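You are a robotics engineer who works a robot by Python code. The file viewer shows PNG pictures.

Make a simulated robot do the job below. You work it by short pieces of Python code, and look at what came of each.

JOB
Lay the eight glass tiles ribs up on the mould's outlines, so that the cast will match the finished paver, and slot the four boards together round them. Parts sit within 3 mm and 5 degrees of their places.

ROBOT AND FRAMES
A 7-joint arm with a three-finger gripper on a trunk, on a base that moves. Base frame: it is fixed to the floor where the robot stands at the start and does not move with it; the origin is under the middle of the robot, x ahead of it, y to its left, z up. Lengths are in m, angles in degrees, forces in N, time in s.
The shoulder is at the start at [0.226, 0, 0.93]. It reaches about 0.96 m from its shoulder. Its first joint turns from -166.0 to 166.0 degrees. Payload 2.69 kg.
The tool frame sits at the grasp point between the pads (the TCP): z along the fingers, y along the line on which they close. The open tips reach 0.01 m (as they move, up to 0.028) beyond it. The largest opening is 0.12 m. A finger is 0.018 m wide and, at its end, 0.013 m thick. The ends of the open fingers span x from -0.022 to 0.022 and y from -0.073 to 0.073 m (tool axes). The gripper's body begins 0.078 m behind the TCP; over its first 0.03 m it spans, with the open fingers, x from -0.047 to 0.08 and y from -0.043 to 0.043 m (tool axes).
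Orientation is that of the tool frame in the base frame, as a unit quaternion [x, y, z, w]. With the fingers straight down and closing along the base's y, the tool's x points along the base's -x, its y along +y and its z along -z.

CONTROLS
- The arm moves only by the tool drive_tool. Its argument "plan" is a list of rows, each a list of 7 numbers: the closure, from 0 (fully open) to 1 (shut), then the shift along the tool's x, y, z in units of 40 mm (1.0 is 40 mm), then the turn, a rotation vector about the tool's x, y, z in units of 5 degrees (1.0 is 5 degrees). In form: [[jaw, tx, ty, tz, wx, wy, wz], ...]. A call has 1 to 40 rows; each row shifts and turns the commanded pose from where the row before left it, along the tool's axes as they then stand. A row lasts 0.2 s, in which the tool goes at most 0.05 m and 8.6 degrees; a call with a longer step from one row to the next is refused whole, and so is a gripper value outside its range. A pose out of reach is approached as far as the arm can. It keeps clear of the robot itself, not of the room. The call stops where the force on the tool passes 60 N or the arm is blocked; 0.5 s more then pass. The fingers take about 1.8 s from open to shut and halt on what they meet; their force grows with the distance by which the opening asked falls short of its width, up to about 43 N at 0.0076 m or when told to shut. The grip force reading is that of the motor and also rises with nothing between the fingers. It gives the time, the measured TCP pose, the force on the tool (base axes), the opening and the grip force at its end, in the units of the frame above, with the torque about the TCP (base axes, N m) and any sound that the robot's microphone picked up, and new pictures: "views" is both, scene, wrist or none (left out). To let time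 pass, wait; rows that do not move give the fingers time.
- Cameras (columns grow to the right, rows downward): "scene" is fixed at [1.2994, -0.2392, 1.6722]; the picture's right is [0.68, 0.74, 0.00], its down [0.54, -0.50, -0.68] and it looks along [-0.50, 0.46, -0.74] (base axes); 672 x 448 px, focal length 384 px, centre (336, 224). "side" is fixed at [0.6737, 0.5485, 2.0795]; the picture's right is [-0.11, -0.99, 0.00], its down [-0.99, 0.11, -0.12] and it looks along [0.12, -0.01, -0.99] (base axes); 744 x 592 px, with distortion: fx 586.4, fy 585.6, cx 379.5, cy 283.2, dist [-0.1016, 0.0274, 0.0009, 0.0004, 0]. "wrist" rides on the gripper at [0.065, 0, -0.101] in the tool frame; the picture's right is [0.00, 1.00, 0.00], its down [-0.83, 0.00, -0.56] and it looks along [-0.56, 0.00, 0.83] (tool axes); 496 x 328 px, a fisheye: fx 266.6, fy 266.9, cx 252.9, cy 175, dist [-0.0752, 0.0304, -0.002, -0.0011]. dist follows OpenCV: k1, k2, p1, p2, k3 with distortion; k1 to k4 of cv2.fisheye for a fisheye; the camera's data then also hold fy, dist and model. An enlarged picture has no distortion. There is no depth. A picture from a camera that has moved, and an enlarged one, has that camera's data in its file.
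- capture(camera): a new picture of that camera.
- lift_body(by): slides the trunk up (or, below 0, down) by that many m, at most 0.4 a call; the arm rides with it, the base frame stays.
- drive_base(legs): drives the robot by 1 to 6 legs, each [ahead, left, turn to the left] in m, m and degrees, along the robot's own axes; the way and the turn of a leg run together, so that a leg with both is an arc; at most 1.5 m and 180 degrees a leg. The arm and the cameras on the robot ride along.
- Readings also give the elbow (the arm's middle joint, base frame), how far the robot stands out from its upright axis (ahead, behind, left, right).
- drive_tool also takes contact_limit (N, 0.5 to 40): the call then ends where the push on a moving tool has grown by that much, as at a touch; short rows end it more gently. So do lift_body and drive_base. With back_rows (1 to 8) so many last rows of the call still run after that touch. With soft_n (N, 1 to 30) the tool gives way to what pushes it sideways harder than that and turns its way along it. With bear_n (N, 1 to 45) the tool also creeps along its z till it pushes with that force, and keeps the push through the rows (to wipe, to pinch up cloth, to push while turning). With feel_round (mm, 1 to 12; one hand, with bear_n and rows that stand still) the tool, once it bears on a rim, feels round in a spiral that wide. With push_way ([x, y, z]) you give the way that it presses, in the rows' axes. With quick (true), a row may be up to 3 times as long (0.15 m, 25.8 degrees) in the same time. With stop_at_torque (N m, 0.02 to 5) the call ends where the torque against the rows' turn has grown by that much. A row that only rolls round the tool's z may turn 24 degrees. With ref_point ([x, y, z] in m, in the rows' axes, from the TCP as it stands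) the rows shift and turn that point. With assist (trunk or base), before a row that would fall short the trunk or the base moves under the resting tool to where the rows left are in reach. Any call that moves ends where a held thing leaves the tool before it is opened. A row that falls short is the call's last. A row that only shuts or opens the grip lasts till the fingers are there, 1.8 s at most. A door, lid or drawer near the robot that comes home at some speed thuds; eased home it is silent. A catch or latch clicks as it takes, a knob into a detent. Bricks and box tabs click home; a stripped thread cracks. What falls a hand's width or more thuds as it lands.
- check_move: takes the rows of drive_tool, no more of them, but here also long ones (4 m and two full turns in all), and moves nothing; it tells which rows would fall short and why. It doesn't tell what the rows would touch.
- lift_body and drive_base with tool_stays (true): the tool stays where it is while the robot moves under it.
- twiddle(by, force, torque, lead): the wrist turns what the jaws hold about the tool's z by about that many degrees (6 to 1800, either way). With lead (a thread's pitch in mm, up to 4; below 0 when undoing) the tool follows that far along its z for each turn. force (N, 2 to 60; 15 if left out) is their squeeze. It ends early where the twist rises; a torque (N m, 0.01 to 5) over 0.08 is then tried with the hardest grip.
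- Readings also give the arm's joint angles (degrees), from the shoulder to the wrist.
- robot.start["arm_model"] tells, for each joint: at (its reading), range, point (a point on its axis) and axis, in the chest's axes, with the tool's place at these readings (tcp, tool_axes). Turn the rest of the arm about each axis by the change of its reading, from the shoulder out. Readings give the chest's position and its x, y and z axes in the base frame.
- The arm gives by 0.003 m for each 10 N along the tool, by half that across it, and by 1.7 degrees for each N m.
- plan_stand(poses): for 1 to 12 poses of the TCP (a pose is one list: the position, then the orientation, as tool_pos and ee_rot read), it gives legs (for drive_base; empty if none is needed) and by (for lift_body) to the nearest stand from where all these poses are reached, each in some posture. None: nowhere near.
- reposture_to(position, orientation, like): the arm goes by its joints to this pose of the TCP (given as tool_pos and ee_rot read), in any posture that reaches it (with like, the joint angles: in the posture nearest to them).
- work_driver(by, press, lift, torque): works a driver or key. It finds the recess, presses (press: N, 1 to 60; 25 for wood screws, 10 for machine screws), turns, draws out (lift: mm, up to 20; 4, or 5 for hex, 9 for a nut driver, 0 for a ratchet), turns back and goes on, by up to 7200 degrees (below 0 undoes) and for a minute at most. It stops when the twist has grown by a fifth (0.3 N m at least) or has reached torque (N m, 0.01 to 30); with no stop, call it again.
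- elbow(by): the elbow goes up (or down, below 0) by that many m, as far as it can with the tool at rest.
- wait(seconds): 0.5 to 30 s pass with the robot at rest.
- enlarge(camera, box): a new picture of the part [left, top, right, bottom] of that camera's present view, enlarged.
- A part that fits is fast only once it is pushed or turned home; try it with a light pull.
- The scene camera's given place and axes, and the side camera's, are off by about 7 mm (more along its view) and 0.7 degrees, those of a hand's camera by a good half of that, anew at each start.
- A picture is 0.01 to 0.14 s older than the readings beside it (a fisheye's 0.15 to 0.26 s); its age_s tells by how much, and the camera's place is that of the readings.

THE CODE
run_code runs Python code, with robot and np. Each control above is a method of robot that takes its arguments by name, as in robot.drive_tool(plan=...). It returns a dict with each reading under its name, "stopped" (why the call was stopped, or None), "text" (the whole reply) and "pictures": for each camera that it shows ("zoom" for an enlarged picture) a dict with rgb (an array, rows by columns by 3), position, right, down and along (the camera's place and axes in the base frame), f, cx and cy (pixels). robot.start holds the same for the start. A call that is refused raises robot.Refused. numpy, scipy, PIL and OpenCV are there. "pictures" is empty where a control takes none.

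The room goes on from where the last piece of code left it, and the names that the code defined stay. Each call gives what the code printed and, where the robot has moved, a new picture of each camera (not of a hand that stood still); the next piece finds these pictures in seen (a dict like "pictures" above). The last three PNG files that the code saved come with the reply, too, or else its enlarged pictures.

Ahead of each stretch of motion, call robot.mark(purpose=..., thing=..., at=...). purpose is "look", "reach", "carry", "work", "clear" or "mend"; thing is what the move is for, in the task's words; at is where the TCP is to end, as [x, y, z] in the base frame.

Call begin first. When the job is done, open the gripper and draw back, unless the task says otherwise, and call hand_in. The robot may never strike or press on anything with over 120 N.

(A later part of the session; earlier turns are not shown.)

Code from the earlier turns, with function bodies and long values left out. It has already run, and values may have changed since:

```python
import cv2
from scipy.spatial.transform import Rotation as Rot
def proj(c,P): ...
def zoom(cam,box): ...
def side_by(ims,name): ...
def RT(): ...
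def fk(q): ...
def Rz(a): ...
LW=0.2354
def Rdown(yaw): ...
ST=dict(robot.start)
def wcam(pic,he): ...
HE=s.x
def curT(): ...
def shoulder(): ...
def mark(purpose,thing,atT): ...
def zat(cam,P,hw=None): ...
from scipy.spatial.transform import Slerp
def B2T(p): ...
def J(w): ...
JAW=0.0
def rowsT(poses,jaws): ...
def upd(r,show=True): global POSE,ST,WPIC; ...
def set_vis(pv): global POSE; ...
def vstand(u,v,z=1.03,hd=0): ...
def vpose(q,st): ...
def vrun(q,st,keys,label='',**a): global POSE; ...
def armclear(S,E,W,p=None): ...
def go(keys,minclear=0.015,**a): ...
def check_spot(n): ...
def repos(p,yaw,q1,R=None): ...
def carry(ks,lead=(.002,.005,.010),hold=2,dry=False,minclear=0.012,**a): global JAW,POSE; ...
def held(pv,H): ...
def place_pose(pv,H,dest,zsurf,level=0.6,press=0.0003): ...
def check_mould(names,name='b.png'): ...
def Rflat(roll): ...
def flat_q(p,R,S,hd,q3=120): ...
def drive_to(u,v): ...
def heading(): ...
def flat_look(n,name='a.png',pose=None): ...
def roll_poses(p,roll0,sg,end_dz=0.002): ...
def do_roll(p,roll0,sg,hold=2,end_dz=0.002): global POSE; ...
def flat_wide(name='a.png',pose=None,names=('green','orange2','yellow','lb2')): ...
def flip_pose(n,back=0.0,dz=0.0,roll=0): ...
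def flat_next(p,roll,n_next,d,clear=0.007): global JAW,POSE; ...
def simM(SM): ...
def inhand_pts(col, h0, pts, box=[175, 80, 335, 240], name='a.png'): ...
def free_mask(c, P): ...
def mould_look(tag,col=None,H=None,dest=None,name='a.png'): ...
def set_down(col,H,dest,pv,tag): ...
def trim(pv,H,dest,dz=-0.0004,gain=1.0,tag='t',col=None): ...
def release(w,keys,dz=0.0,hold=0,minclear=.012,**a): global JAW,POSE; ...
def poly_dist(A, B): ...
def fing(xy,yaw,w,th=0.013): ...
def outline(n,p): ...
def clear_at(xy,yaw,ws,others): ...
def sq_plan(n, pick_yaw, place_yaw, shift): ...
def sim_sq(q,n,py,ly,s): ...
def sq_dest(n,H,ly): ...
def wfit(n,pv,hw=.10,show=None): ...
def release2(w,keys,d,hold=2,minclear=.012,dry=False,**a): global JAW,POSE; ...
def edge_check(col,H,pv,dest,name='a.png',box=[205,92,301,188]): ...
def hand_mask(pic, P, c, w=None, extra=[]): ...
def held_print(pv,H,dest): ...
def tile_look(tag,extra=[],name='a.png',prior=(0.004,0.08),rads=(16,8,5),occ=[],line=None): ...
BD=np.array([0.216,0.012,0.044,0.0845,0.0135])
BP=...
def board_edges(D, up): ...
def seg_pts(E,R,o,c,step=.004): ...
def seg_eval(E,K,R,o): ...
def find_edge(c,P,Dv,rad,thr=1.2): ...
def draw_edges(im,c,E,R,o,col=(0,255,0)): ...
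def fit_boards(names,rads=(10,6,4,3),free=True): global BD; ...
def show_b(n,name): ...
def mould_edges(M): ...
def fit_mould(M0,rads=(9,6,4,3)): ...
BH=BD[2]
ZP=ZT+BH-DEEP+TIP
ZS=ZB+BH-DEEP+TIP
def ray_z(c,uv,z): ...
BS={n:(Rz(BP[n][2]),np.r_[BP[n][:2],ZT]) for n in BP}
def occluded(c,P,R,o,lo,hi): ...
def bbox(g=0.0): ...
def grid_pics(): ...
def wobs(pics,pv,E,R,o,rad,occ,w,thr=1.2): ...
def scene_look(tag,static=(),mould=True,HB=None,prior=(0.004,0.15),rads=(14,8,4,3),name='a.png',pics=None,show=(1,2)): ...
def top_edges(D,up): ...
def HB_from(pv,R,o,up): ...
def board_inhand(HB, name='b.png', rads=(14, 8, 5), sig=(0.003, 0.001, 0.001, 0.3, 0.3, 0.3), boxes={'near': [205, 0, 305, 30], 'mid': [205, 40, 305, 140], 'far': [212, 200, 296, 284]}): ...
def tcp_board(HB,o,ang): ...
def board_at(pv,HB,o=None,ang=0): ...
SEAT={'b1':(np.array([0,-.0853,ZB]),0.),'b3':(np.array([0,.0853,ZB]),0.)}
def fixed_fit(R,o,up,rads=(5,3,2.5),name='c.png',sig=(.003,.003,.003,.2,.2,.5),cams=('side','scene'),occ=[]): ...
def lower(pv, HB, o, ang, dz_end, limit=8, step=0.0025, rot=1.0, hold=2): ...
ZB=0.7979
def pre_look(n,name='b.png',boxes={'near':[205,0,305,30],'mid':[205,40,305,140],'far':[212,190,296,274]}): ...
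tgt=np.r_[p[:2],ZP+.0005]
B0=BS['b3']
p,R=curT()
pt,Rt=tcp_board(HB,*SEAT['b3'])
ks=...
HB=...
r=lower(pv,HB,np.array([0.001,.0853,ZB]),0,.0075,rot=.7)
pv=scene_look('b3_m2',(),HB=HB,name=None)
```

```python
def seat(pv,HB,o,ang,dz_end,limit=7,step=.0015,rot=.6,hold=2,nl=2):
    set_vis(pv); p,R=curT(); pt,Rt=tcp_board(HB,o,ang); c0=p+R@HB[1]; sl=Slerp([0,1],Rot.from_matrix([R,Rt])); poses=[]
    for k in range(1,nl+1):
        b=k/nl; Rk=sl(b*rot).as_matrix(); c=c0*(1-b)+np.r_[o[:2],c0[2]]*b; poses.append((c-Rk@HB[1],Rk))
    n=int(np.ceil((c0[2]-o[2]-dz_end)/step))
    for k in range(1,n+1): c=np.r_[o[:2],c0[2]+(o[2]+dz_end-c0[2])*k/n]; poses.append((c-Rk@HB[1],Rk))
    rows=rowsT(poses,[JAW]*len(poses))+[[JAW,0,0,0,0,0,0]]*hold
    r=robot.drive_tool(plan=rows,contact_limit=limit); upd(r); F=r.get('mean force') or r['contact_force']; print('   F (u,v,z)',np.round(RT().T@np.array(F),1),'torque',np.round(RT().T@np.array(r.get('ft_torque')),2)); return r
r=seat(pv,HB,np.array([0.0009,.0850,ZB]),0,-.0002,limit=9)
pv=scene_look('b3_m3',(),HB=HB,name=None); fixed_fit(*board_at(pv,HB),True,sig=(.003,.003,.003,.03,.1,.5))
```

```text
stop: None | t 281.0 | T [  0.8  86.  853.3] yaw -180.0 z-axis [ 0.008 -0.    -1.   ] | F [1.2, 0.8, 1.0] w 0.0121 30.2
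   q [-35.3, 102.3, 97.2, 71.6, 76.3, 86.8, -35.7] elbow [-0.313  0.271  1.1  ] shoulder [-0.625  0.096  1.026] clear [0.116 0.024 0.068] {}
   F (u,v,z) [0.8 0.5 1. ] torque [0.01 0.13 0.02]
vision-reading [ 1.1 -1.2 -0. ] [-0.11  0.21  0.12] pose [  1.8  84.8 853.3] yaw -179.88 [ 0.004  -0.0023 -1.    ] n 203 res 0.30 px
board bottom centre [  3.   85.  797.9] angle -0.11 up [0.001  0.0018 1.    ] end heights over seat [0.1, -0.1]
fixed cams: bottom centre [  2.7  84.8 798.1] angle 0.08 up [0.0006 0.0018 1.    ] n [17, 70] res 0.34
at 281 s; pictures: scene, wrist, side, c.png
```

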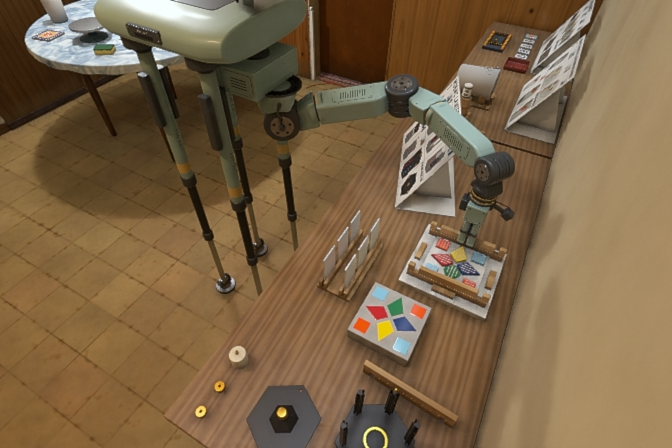

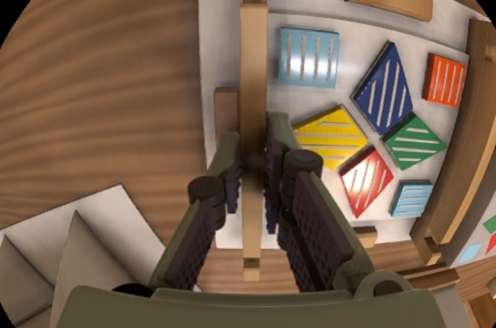

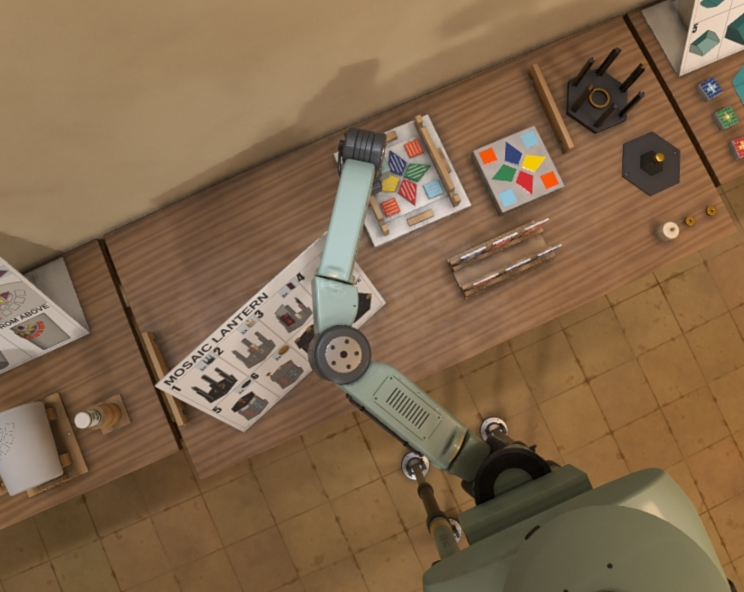

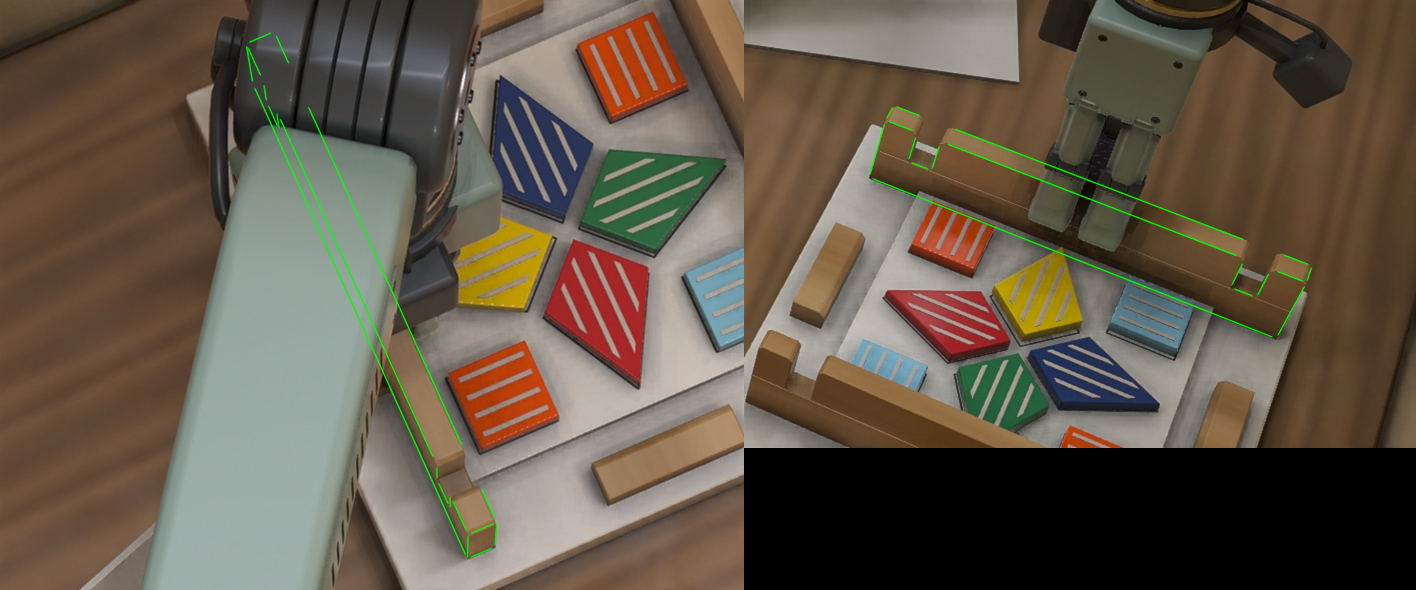

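```python
def nudge(pv,d,n=2,hold=2,limit=None):
    set_vis(pv); p,R=curT(); rows=rowsT([(p+np.array(d)*k/n,R) for k in range(1,n+1)],[JAW]*n)+[[JAW,0,0,0,0,0,0]]*hold
    r=robot.drive_tool(plan=rows,**({'contact_limit':limit} if limit else {})); upd(r); F=r.get('mean force') or r['contact_force']; print('   F (u,v,z)',np.round(RT().T@np.array(F),1),'torque',np.round(RT().T@np.array(r.get('ft_torque')),2)); return r
r=nudge(pv,[-.0021,0,.0003])
pv=scene_look('b3_m4',(),HB=HB,name=None); fixed_fit(*board_at(pv,HB),True,sig=(.003,.003,.003,.03,.1,.5))
```

```text
stop: None | t 281.9 | T [ -1.4  85.9 853.6] yaw -180.0 z-axis [ 0.01 -0.   -1.  ] | F [-0.6, -0.3, 0.0] w 0.0121 30.2
   q [-35.8, 102.4, 97.1, 72.5, 76.3, 86.6, -36.1] elbow [-0.316  0.273  1.098] shoulder [-0.625  0.096  1.026] clear [0.117 0.024 0.067] {}
   F (u,v,z) [ 0.1 -0.4  0.5] torque [-0.02  0.09  0.02]
vision-reading [ 0.5 -1.1 -0.2] [-0.11  0.22  0.08] pose [ -0.9  84.8 853.4] yaw -179.90 [ 0.006  -0.0022 -1.    ] n 232 res 0.30 px
board bottom centre [  0.4  85.  798. ] angle -0.13 up [-0.001   0.0017  1.    ] end heights over seat [0.0, 0.2]
fixed cams: bottom centre [  0.2  84.9 798.1] angle -0.05 up [-0.0015  0.0017  1.    ] n [15, 70] res 0.30
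at 282 s; pictures: scene, wrist, side, c.png
```

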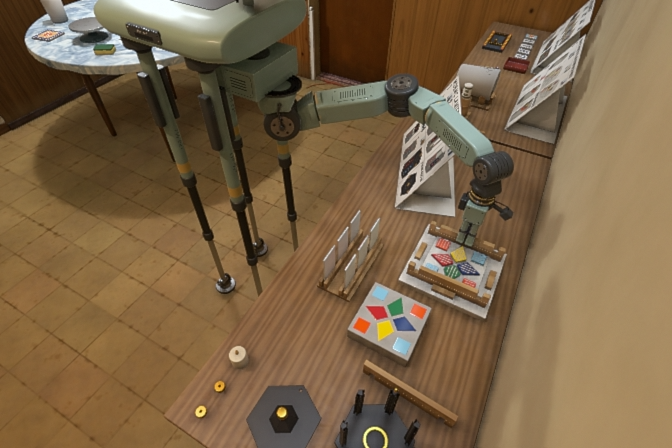

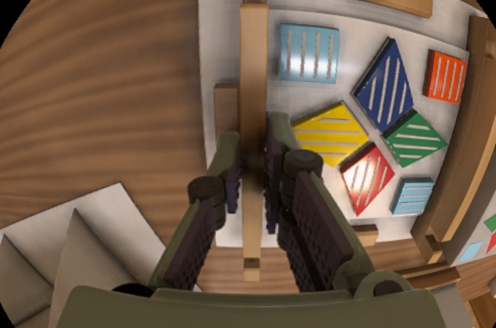

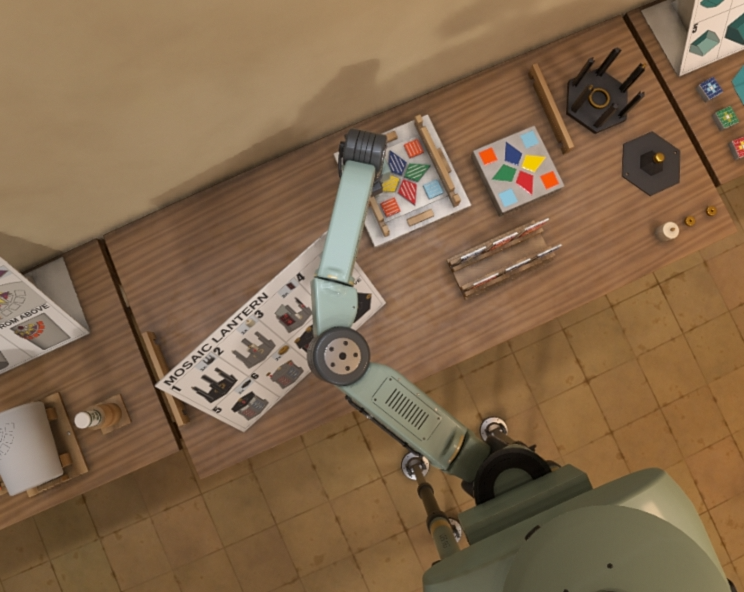

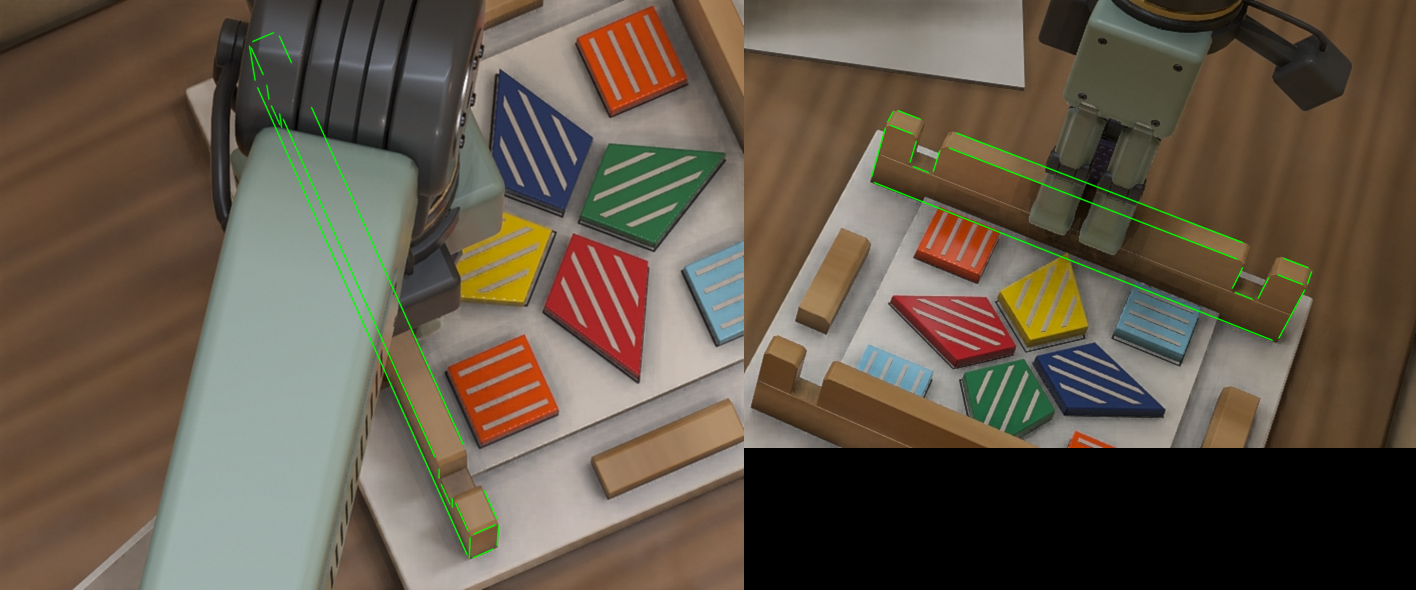

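```python
BS['b3']=(Rz(-.08),np.array([.0003,.0849,ZB]))
def sweep(q,s0,s1,label='drive'):
    out=[]
    for a in np.linspace(0,1,25):
        s=np.array(s0)*(1-a)+np.array(s1)*a; st=vstand(s[0],s[1],1.026); pp,RR=vpose(q,st); pp=B2T(pp); RR=RT().T@RR
        E=B2T(np.array(st['chest axes']).T@fk(q)[2][3]+st['chest position']); out.append(armclear(np.r_[s,1.026],E,pp-LW*RR[:,2],pp))
    print('%-10s'%label,'card',np.round(np.min(out,0)*1000),'hand ends at',np.round(pp,3),'elbow',np.round(E,3))
q0=np.array(ST['joint angles']); p,R=curT(); S0_=shoulder()[:2]
for hz in (1.0,1.03):
  for L in [(-.625,.42),(-.625,.48)]:
    print(hz,L)
    q=vrun(q0,ST,[(p+[0,0,.05],180),(np.r_[.02,.085,hz],180)],' up')
    sweep(q,S0_,L); st=vstand(*L,1.026)
    q=vrun(q,st,[(np.r_[-.12,.645,hz-.02],180.5),(np.r_[-.171,.654,.90],180.5),(np.r_[-.171,.654,ZP],180.5)],' b4 pick')
    q=vrun(q,st,[(np.r_[-.165,.657,.90],180.5),(np.r_[-.11,.64,hz-.03],170),(np.r_[-.02,.52,hz],90)],' b4 lift')
    Rs=(-.575,-.10); sweep(q,L,Rs); st=vstand(*Rs,1.026)
    q=vrun(q,st,[(np.r_[-.0847,-.03,.93],90),(np.r_[-.0847,-.03,ZS],90)],' b4 place')
    q=vrun(q,st,[(np.r_[-.0847,-.03,.91],90),(np.r_[.03,-.34,.96],170),(np.r_[.04,-.387,ZP],176.5)],' b2 pick')
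    q=vrun(q,st,[(np.r_[.04,-.387,.93],176.5),(np.r_[.03,-.2,.95],130),(np.r_[.0847,-.03,.93],90),(np.r_[.0847,-.03,ZS],90)],' b2 place')
```

```text
1.0 (-0.625, 0.42)
 up        n=6 card [121.  32.  62.] q [-28. 112.  93.  53.  71. 101. -27.] marg [128.  12.  50.  51.  88.  14. 136.] Ez 1.16 err 0
drive      card [77. 82. 42.] hand ends at [0.02  0.415 1.   ] elbow [-0.31   0.545  1.157]
 b4 pick   n=13 card [79. 33.  8.] q [-78. 101.  93. 101.  80.  85. -23.] marg [ 86.  12.  54.  46.  84.  15. 144.] Ez 1.09 err 0
 b4 lift   n=17 card [97. 38. 11.] q [-44. 109.  85.  65.  75. 103.  66.] marg [ 86.  15.  55.  46.  85.  12. 106.] Ez 1.15 err 0
drive      card [89. 82. 34.] hand ends at [ 0.03 -0.    1.  ] elbow [-0.305  0.11   1.148]
 b4 place  n=8 card [180. 128. 133.] q [-61. 100.  89. 104.  80.  89.  47.] marg [103.  15.  58.  43.  84.  13. 107.] Ez 1.09 err 0
 b2 pick   n=18 card [174. 133. 133.] q [ -0. 101. 104.  52.  73.  86. -47.] marg [103.  13.  43.  43.  85.  21. 125.] Ez 1.08 err 0
 b2 place  n=18 card [128. 117. 206.] q [-35.  99.  95.  58.  80.  90.  67.] marg [129.  14.  44.  47.  84.  19. 104.] Ez 1.08 err 0
1.0 (-0.625, 0.48)
 up        n=6 card [121.  32.  62.] q [-28. 112.  93.  53.  71. 101. -27.] marg [128.  12.  50.  51.  88.  14. 136.] Ez 1.16 err 0
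drive      card [70. 76. 42.] hand ends at [0.02  0.475 1.   ] elbow [-0.31   0.605  1.157]
 b4 pick   n=12 card [76. 33.  7.] q [-75. 101.  92. 107.  80.  85. -32.] marg [ 89.  12.  55.  40.  84.  15. 140.] Ez 1.10 err 0
 b4 lift   n=17 card [99. 38. 11.] q [-39. 109.  84.  67.  74. 103.  59.] marg [ 89.  15.  56.  41.  85.  12. 113.] Ez 1.15 err 0
drive      card [77. 77. 30.] hand ends at [ 0.03 -0.06  1.  ] elbow [-0.289  0.089  1.148]
 b4 place  n=8 card [175. 127. 133.] q [-61.  99.  88. 104.  81.  90.  46.] marg [103.  15.  59.  43.  83.  13. 114.] Ez 1.08 err 0
 b2 pick   n=18 card [170. 131. 133.] q [ -1. 100. 103.  52.  74.  86. -47.] marg [103.  13.  44.  43.  84.  20. 125.] Ez 1.08 err 0
 b2 place  n=18 card [126. 116. 206.] q [-35.  98.  94.  58.  81.  91.  67.] marg [129.  15.  45.  47.  83.  18. 104.] Ez 1.08 err 0
1.03 (-0.625, 0.42)
 up        n=7 card [121.  31.  62.] q [-26. 113.  91.  49.  72. 104. -26.] marg [128.  11.  50.  47.  88.  11. 136.] Ez 1.17 err 0
drive      card [87. 94. 55.] hand ends at [0.02  0.415 1.03 ] elbow [-0.31   0.532  1.167]
 b4 pick   n=14 card [87. 33.  6.] q [-78.  98.  90. 101.  82.  88. -24.] marg [ 86.  11.  57.  46.  82.  11. 145.] Ez 1.07 err 0
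 b4 lift   n=18 card [109.  38.  11.] q [-42. 113.  86.  61.  71. 104.  68.] marg [ 86.  11.  58.  46.  82.  11. 104.] Ez 1.17 err 0
drive      card [106. 104.  48.] hand ends at [ 0.03 -0.    1.03] elbow [-0.306  0.098  1.168]
 b4 place  n=8 card [188. 132. 133.] q [-61. 102.  90. 104.  78.  87.  47.] marg [103.  12.  57.  43.  86.  12. 106.] Ez 1.10 err 0
 b2 pick   n=18 card [183. 136. 133.] q [ -0. 101. 104.  52.  72.  86. -46.] marg [103.  12.  43.  43.  87.  21. 124.] Ez 1.09 err 0
 b2 place  n=18 card [129. 118. 206.] q [-35.  99.  96.  58.  79.  90.  67.] marg [129.  14.  43.  47.  85.  19. 104.] Ez 1.08 err 0
1.03 (-0.625, 0.48)
 up        n=7 card [121.  31.  62.] q [-26. 113.  91.  49.  72. 104. -26.] marg [128.  11.  50.  47.  88.  11. 136.] Ez 1.17 err 0
drive      card [78. 86. 56.] hand ends at [0.02  0.475 1.03 ] elbow [-0.31   0.592  1.167]
 b4 pick   n=12 card [81. 33.  7.] q [-75.  98.  90. 107.  82.  88. -32.] marg [ 89.  11.  57.  40.  82.  11. 140.] Ez 1.08 err 0
 b4 lift   n=18 card [110.  38.  11.] q [-38. 113.  85.  63.  71. 104.  61.] marg [ 89.  11.  58.  41.  83.  11. 111.] Ez 1.17 err 0
drive      card [95. 98. 45.] hand ends at [ 0.03 -0.06  1.03] elbow [-0.292  0.077  1.169]
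 b4 place  n=8 card [184. 130. 133.] q [-61. 101.  90. 104.  79.  88.  47.] marg [103.  12.  57.  43.  85.  12. 112.] Ez 1.10 err 0
 b2 pick   n=18 card [179. 134. 133.] q [ -0. 101. 104.  52.  72.  86. -46.] marg [103.  12.  43.  43.  86.  21. 125.] Ez 1.09 err 0
 b2 place  n=18 card [129. 118. 206.] q [-35.  99.  96.  58.  79.  90.  67.] marg [129.  14.  43.  47.  85.  19. 104.] Ez 1.08 err 0
at 282 s; pictures: none, as the robot has not moved
```

```python
set_vis(pv); p,R=curT()
mark('clear','board',[.018,.085,1.005])
keys=[(p+[0,0,.04],R,J(.022)),(np.r_[.018,.085,1.005],180,J(.028))]
r=release2(.022,keys,[0,0,-0.0002],v=.04,blend=.03,hold=0)
sweep(np.array(ST['joint angles']),shoulder()[:2],(-.625,.43)); print(ST['stands out'],shoulder(),heading())
```

```text
9 rows; card [121.  32.  63.] end q [-28. 112.  92.  53.  71. 101. -28.] margins [128.  12.  50.  51.  88.  14. 136.]
stop: None | t 284.4 | T [  17.    84.6 1003.5] yaw -180.0 z-axis [ 0.004  0.004 -1.   ] | F [-0.7, -0.3, 0.1] w 0.0274 0.0
   q [-28.1, 112.0, 92.4, 54.1, 70.9, 100.8, -27.9] elbow [-0.313  0.219  1.16 ] shoulder [-0.625  0.096  1.026] clear [0.161 0.127 0.083] {}
   err [-1.  -0.4 -1.5]
drive      card [78. 84. 41.] hand ends at [0.017 0.425 1.003] elbow [-0.312  0.557  1.16 ]
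[0.952, 0.306, 0.306, 0.306] [-0.6248  0.0964  1.0263] -0.5983040910898992
at 284 s; pictures: scene, wrist, side
```

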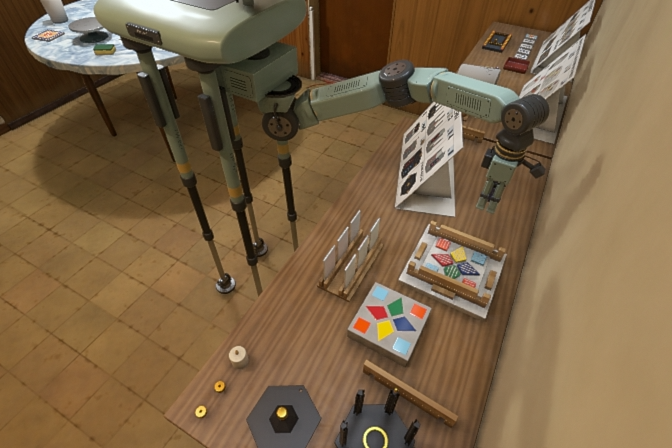

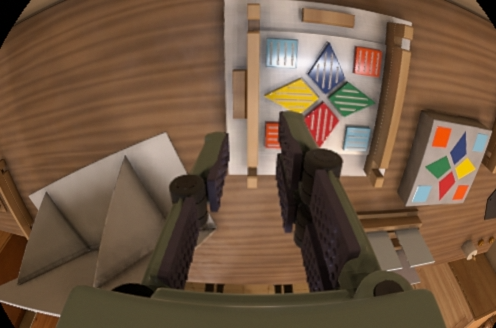

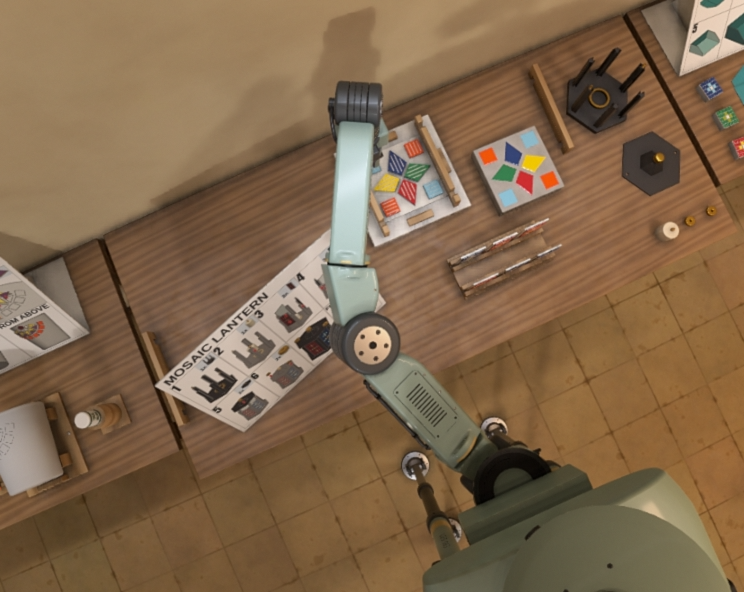

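```python
mark('reach','board',[.017,.42,1.003])
drive_to(-.625,.43); print(ST['text'][:300], heading())
```

```text
leg [-0.0037  0.3336  0.    ] -0.5983040910898992
stop: None | t 287.6 | T [  14.7  428.1 1004.4] yaw -179.5 z-axis [ 0.004  0.006 -1.   ] | F [-0.6, 0.0, 0.4] w 0.0274 0.1
   q [-28.1, 112.1, 92.4, 54.1, 70.9, 100.8, -27.9] elbow [-0.316  0.564  1.16 ] shoulder [-0.628  0.434  1.025] clear [0.079 0.085 0.103] {}
clock: 287.6
tool_pos: [0.9533, 0.8667, 1.0045]
ee_rot: [0.988, 0.153, 0.001, -0.003]
contact_force: [-0.6, 0.0, 0.4]
ft_torque: [0.05, -0.04, 0.01]
gripper_width: 0.0274
finger_force: 0.1
joint angles: [-28.1, 112.1, 92.4, 54.1, 70.9, 100.8, -27.9]
elbow: [0.5978, 0.8987, 1.1599]
trunk travel left  -0.059959459581865666
at 288 s; pictures: scene, wrist, side
```

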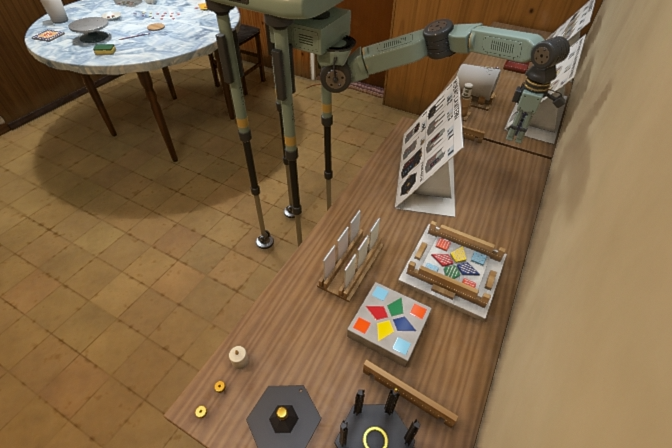

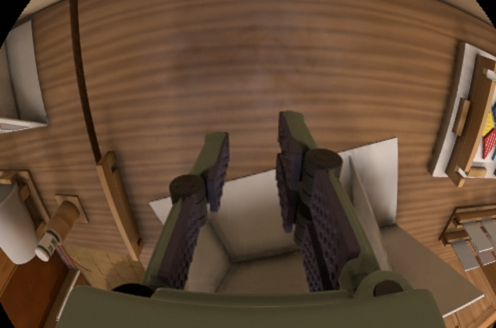

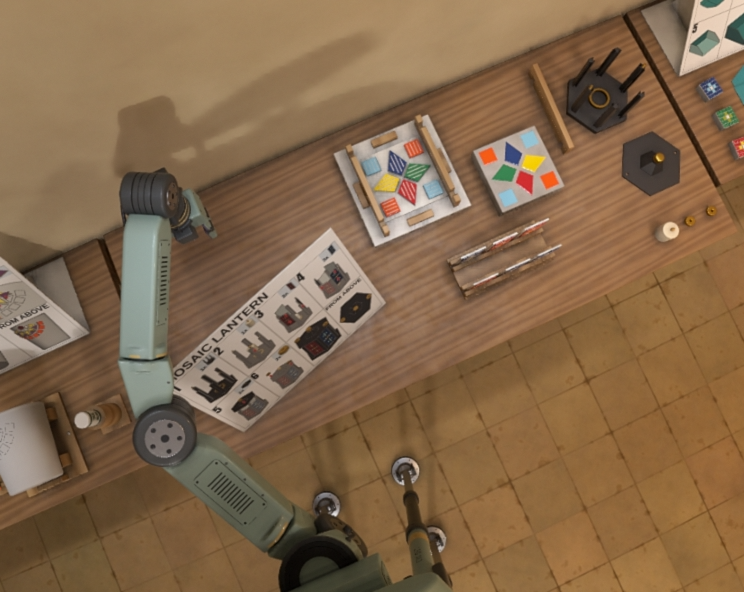

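```python
for n in ('b1','b3'):
    BS[n]=fixed_fit(*BS[n],True,name=None,sig=(.003,.003,.003,.02,.1,.5))
LZ=[zat('side',[.02,-.47,.86],70),zat('scene',[.02,-.45,.86],62)]
side_by([c['rgb'] for c in LZ],'a.png')
c=zat('scene',[-.234,.593,1.0],56); im=c['rgb'].copy()
for P in ([-.234,.593,1.041],[-.098,.196,1.041]):
    u,v_=proj(c,np.array(P))[0]; cv2.circle(im,(int(u),int(v_)),4,(0,255,0),1)
side_by([im],'b.png')
```

```text
fixed cams: bottom centre [  0.9 -84.9 797.8] angle -0.03 up [0. 0. 1.] n [92, 84] res 0.26
fixed cams: bottom centre [  0.1  84.6 797.8] angle -0.09 up [-0.0001  0.      1.    ] n [91, 82] res 0.29
at 288 s; pictures: a.png, b.png
```

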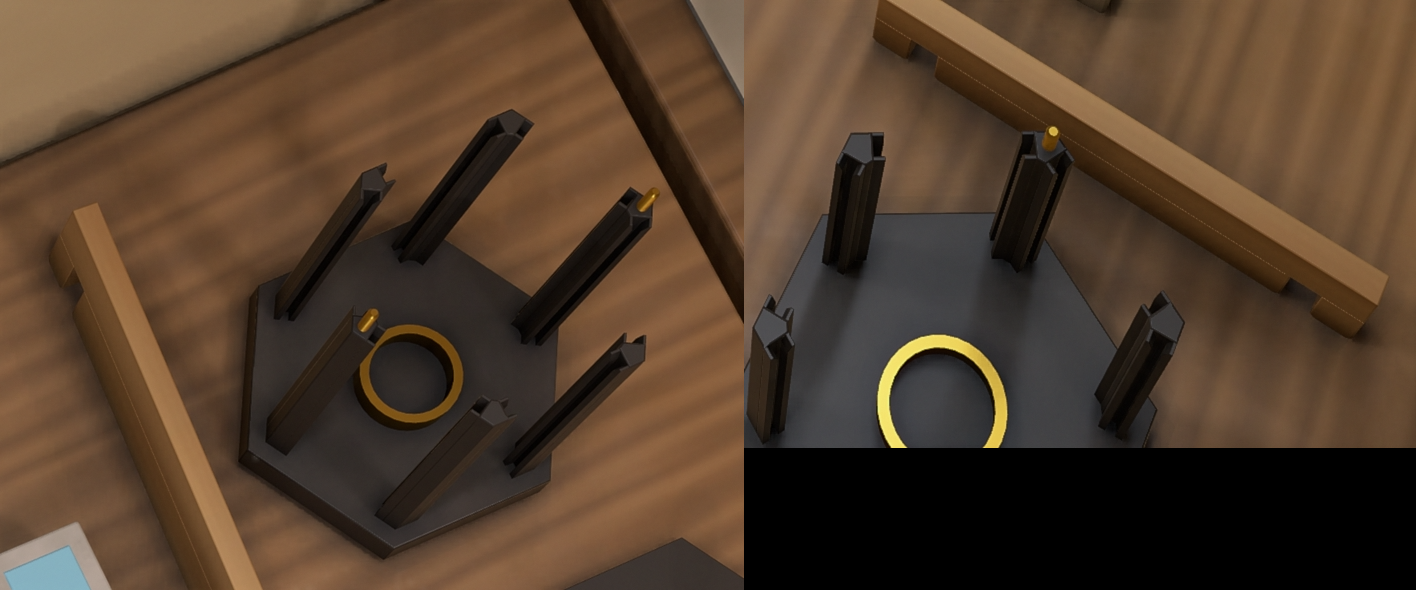

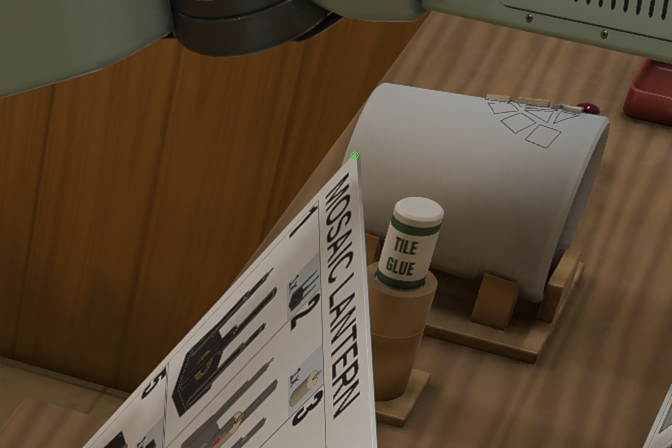

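```python
def tri(obs):
    A=np.zeros((3,3)); b=np.zeros(3)
    for c,uv in obs:
        d=c['along']+c['right']*(uv[0]-c['cx'])/c['f']+c['down']*(uv[1]-c['cy'])/c['f']; d/=np.linalg.norm(d); M=np.eye(3)-np.outer(d,d); A+=M; b+=M@c['position']
    return np.linalg.solve(A,b)
POST=[tri([(LZ[0],a),(LZ[1],b)]) for a,b in [((372,313),(309,131)),((374,180),(421,322)),((490,410),(116,150))]]; print(np.round(POST,4))
b=BP['b4']; OFF4=.032; yw=180+b[2]; xy=b[:2]+Rz(b[2])[:2,0]*OFF4
tgt=np.r_[xy,ZP+.034]; mark('reach','board',tgt)
r=go([(np.r_[-.10,.645,.985],yw),(np.r_[xy+[.006,.002],.915],yw),(tgt,yw)],v=.03,blend=.05,ramp=2.5,hold=3,minclear=.005)
if r: pv=pre_look('b4',boxes={'near':[205,0,305,60],'mid':[205,40,305,140],'far':[212,200,296,284]})
```

```text
[[-0.0046 -0.4374  0.9197]
 [ 0.0528 -0.4719  0.908 ]
 [-0.0612 -0.4719  0.9064]]
stop: None | t 291.5 | T [-168.5  653.   864.9] yaw -179.5 z-axis [-0.     0.002 -1.   ] | F [-0.2, 0.1, -0.8] w 0.0274 0.1
   q [-76.8, 104.5, 91.0, 101.1, 76.0, 86.3, -24.2] elbow [-0.513  0.767  1.118] shoulder [-0.628  0.434  1.025] clear [0.251 0.048 0.01 ] {}
   19 rows, err [ 0.6 -1.1 -1.7] [0.1  0.01 0.01] mean F [-0.17, 0.17, -0.16]
in hand: change [-1.43 -2.51  2.25] [-0.   -0.36  0.23] top centre [-34.05  -3.58  43.95] x axis [1.     0.0042 0.0062] z axis [ 0.0062 -0.0018 -1.    ] n 80 res 2.40
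vision-reading [ 1.2 -2.4  2.5] pose [-167.3  650.6  867.4] yaw -179.22 [ 0.0061  0.0019 -1.    ]
at 292 s; pictures: scene, wrist, side, b.png
```

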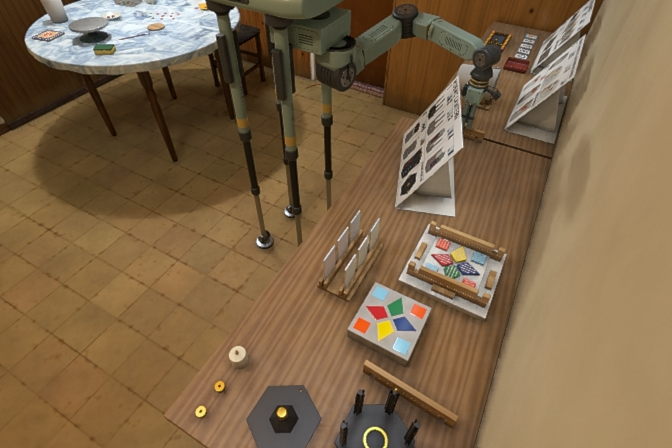

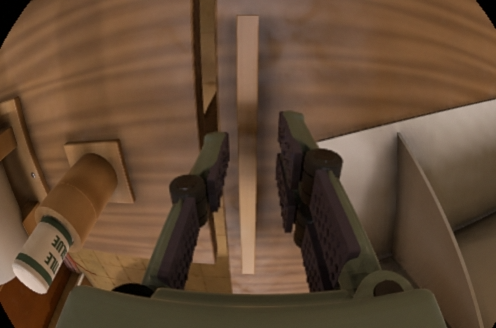

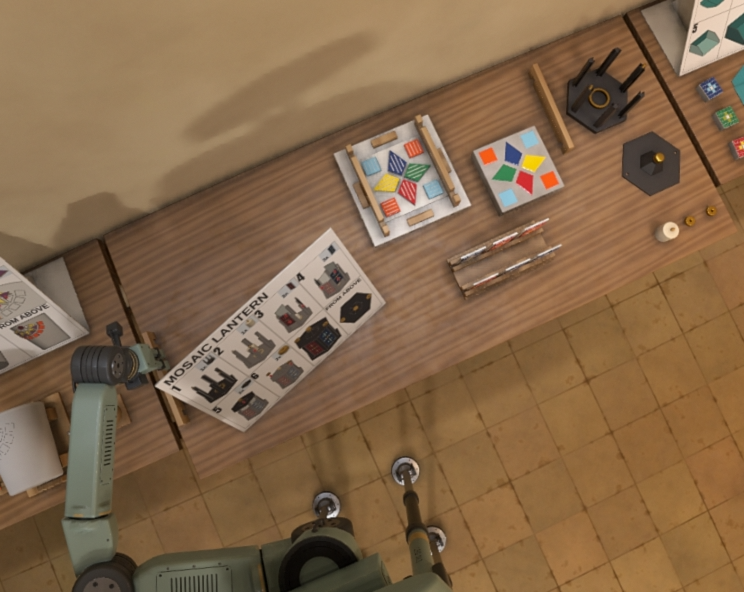

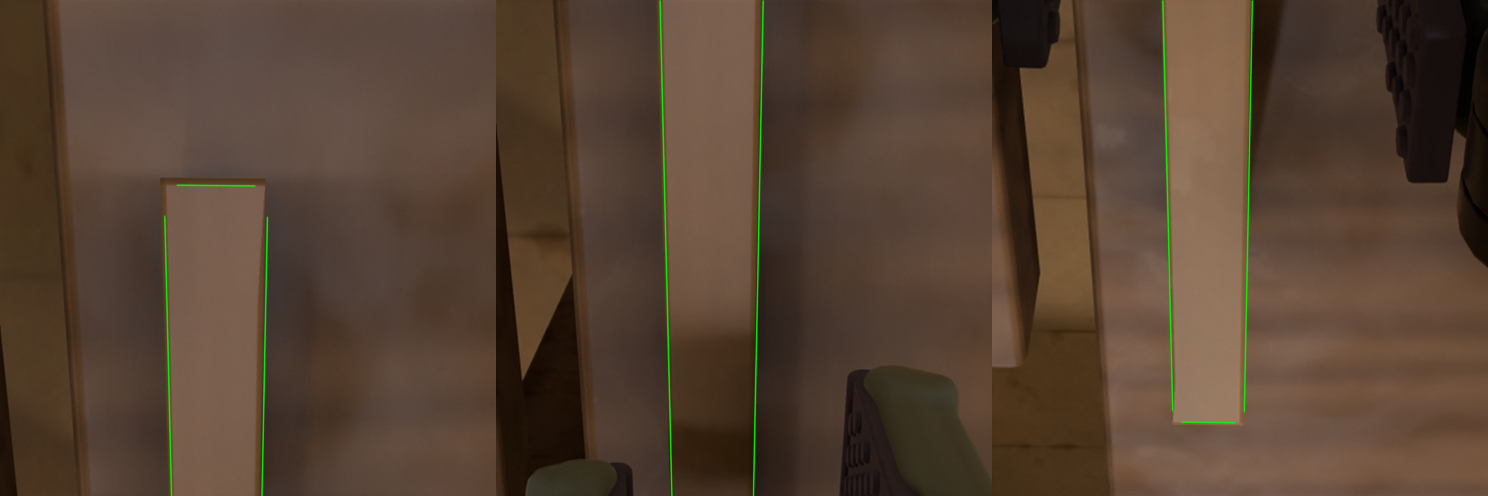

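```python
pv=(pv[0]+[0,0,-.001],curT()[1]); set_vis(pv); p,R=curT()
tgt=np.r_[xy+[0,-.0004],ZP+.0005]; R1=Rdown(yw+.25)
mark('reach','board',tgt)
r=go([(tgt+[0,0,.02],R1),(tgt,R1)],v=.008,ramp=1.5,blend=.005,hold=1,then_jaw=J(.004),minclear=.005)
HB=HB_from((tgt,R1),*BS['b4'],False); B0=BS['b4']; BS['b4']=None
BX={'near':[205,0,305,50],'mid':[205,40,305,140],'far':[212,235,296,319]}
HB=board_inhand(HB,rads=(20,10,5),sig=(.003,.001,.002,.2,.2,.3),boxes=BX)
```

```text
stop: None | t 294.1 | T [-170.3  657.   831.7] yaw -178.9 z-axis [ 0.     0.002 -1.   ] | F [0.7, -0.4, 0.3] w 0.0123 27.7
   q [-77.1, 102.3, 93.8, 102.0, 78.7, 83.8, -24.9] elbow [-0.515  0.772  1.101] shoulder [-0.628  0.434  1.025] clear [0.248 0.036 0.026] {}
   9 rows, err [-1.2  3.3 -1.4] [ 0.09 -0.    0.28] mean F [-0.05, 0.05, -0.24]
in hand: change [1.24 0.68 2.82] [ 0.   -4.16 -0.05] top centre [-30.76   0.14  12.72] x axis [0.9974 0.0035 0.0725] z axis [ 0.0725  0.     -0.9974] n 60 res 0.89
at 294 s; pictures: scene, wrist, side, b.png
```

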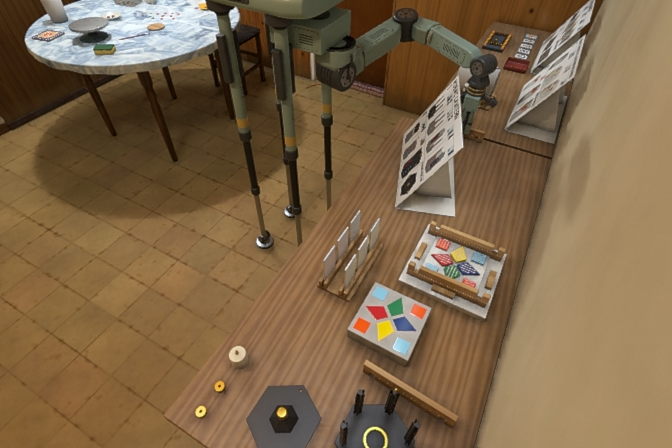

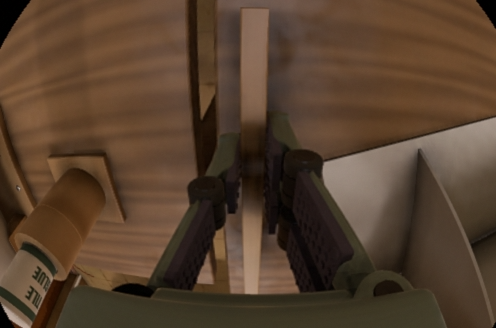

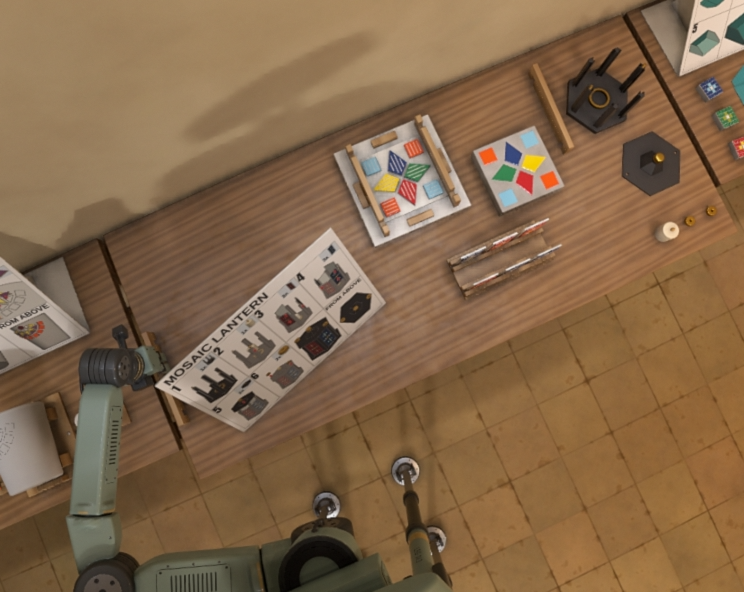

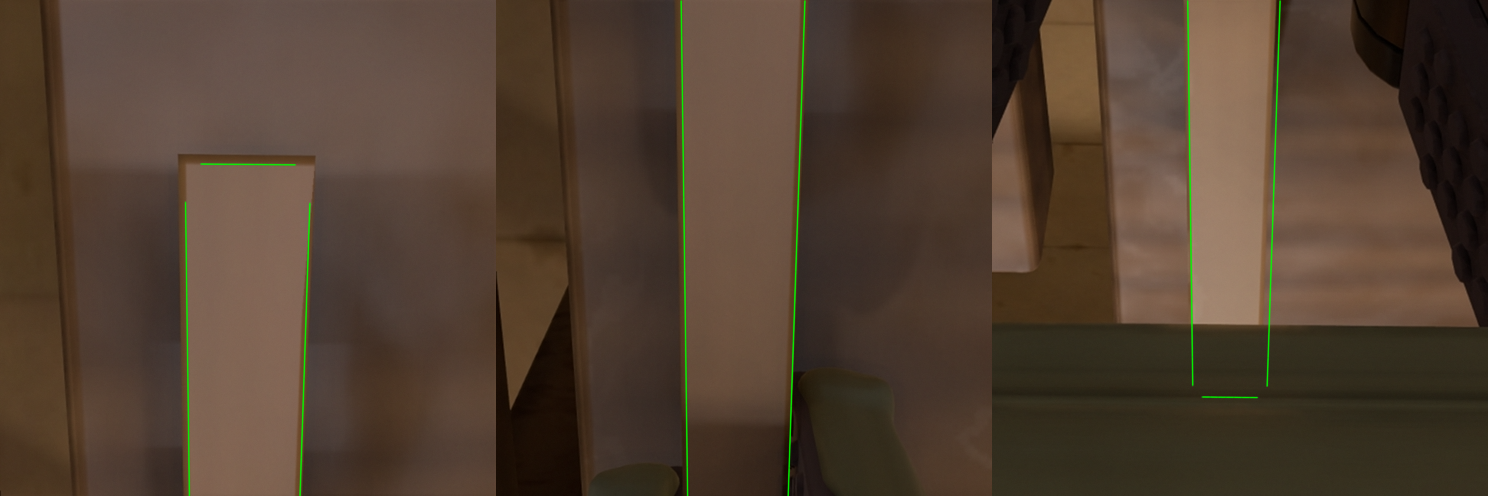

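```python
def end_x(pic,uv,ztop):
    c=wcam(pic,HE); d=c['along']+c['right']*(uv[0]-c['cx'])/c['f']+c['down']*(uv[1]-c['cy'])/c['f']; return c['position']+d*(ztop-c['position'][2])/d[2]
pic=zoom('wrist',BX['near']); a=end_x(pic,(178.5,155),.0105); b_=end_x(pic,(315.5,156),.0105); print(a,b_,b_[1]-a[1])
def HB_make(xend,ztop,pitch=0.0,y=-.00033,yawt=.0045):
    R=Rot.from_rotvec([0,-pitch,yawt]).as_matrix()@np.diag([1.,-1,-1]); top=np.array([xend-BD[0]/2,y,ztop]); return (R,top-R@[0,0,BH],False)
HB=HB_make((a[0]+b_[0])/2,.0098); print(HB)
set_vis((tgt,R1)); p,R=curT()
mark('carry','board',[-.01,.52,1.0])
ks=[(np.r_[p[:2]+[.005,.002],.90],R),(np.array([-.11,.642,.97]),170),(np.array([-.01,.52,1.0]),90)]
r=carry(ks,lead=(.002,.006,.012),v=.035,blend=.05,ramp=2.5,hold=0,minclear=.004)
sweep(np.array(ST['joint angles']),shoulder()[:2],(-.575,-.10))
```

```text
[ 0.0772 -0.0057  0.0105] [0.0772 0.0064 0.0105] 0.012085278992875578
(array([[ 1.    ,  0.0045,  0.    ],
       [ 0.0045, -1.    ,  0.    ],
       [ 0.    ,  0.    , -1.    ]]), array([-0.031 , -0.0003,  0.055 ]), False)
21 rows; card [89. 35. 10.] end q [-40. 109.  86.  61.  75. 103.  67.] margins [ 87.  14.  54.  45.  86.  12. 105.]
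stop: None | t 298.8 | T [-12.  524.7 999.5] yaw 90.1 z-axis [ 0.002 -0.001 -1.   ] | F [-0.6, -0.2, -1.1] w 0.0123 28.3
   q [-41.1, 108.1, 83.7, 62.0, 76.5, 103.7, 66.4] elbow [-0.347  0.634  1.14 ] shoulder [-0.628  0.434  1.025] clear [0.087 0.075 0.108] {}
   err [-2.   4.7 -0.5] [-0.05 -0.13  0.11]
drive      card [80. 75. 41.] hand ends at [ 0.04 -0.01  1.  ] elbow [-0.294  0.099  1.142]
at 299 s; pictures: scene, wrist, side, 832_zoom.png
```

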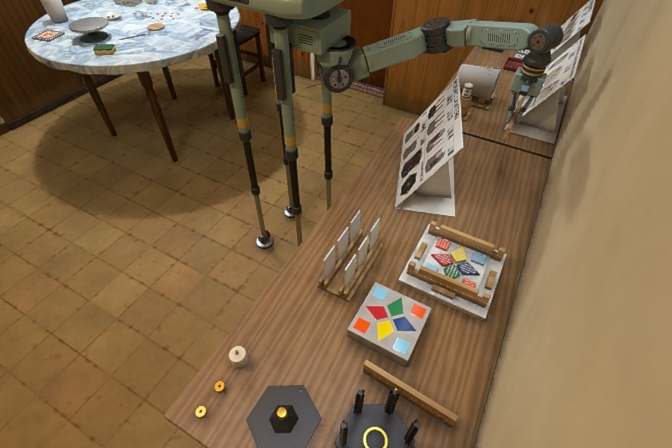

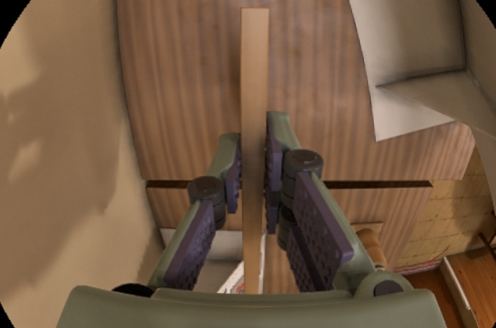

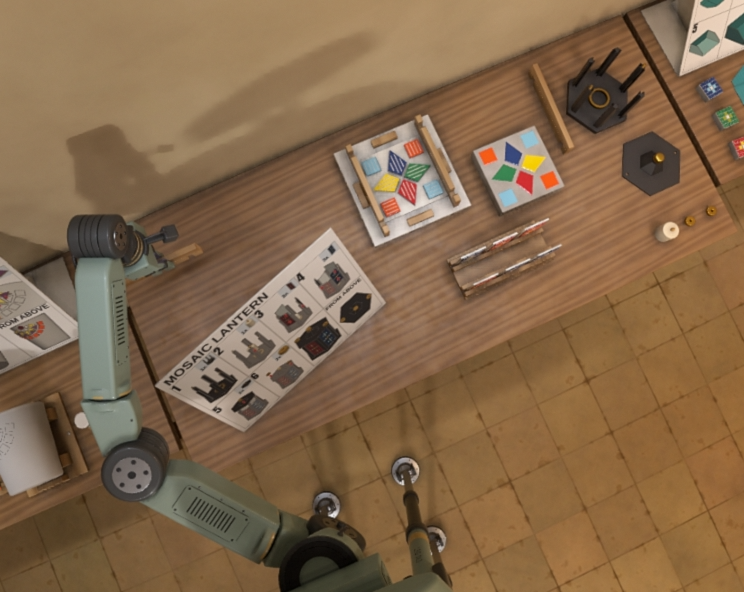

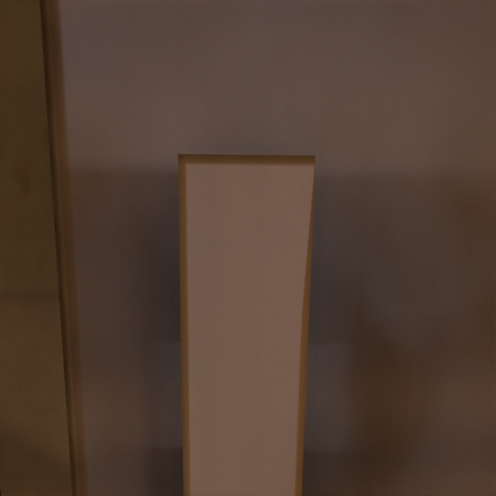

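```python
mark('carry','board',[.04,-.01,1.0])
drive_to(-.575,-.10); print(heading())
pic=zoom('wrist',BX['near']); side_by([pic['rgb']],'b.png')
pv=scene_look('b4_high',('b1','b3'),HB=HB,prior=(.006,.3),rads=(16,8,4,3))
```

```text
leg [ 0.0538 -0.534   0.    ] -0.052797781668223596
stop: None | t 303.5 | T [  41.6  -18.3 1000.6] yaw 89.6 z-axis [ 0.001 -0.001 -1.   ] | F [-0.4, 0.4, -1.0] w 0.0123 28.0
   q [-41.1, 108.2, 83.7, 61.9, 76.5, 103.7, 66.4] elbow [-0.288  0.091  1.146] shoulder [-0.575 -0.103  1.025] clear [0.173 0.162 0.175] {}
-0.5675773149999399
vision-reading [ 0.3 -3.7  0.2] [0.15 0.02 0.15] pose [  41.9  -22.  1000.8] yaw 89.75 [ 0.0011  0.0016 -1.    ] n 660 res 0.21 px
at 303 s; pictures: scene, wrist, side, b.png, a.png
```

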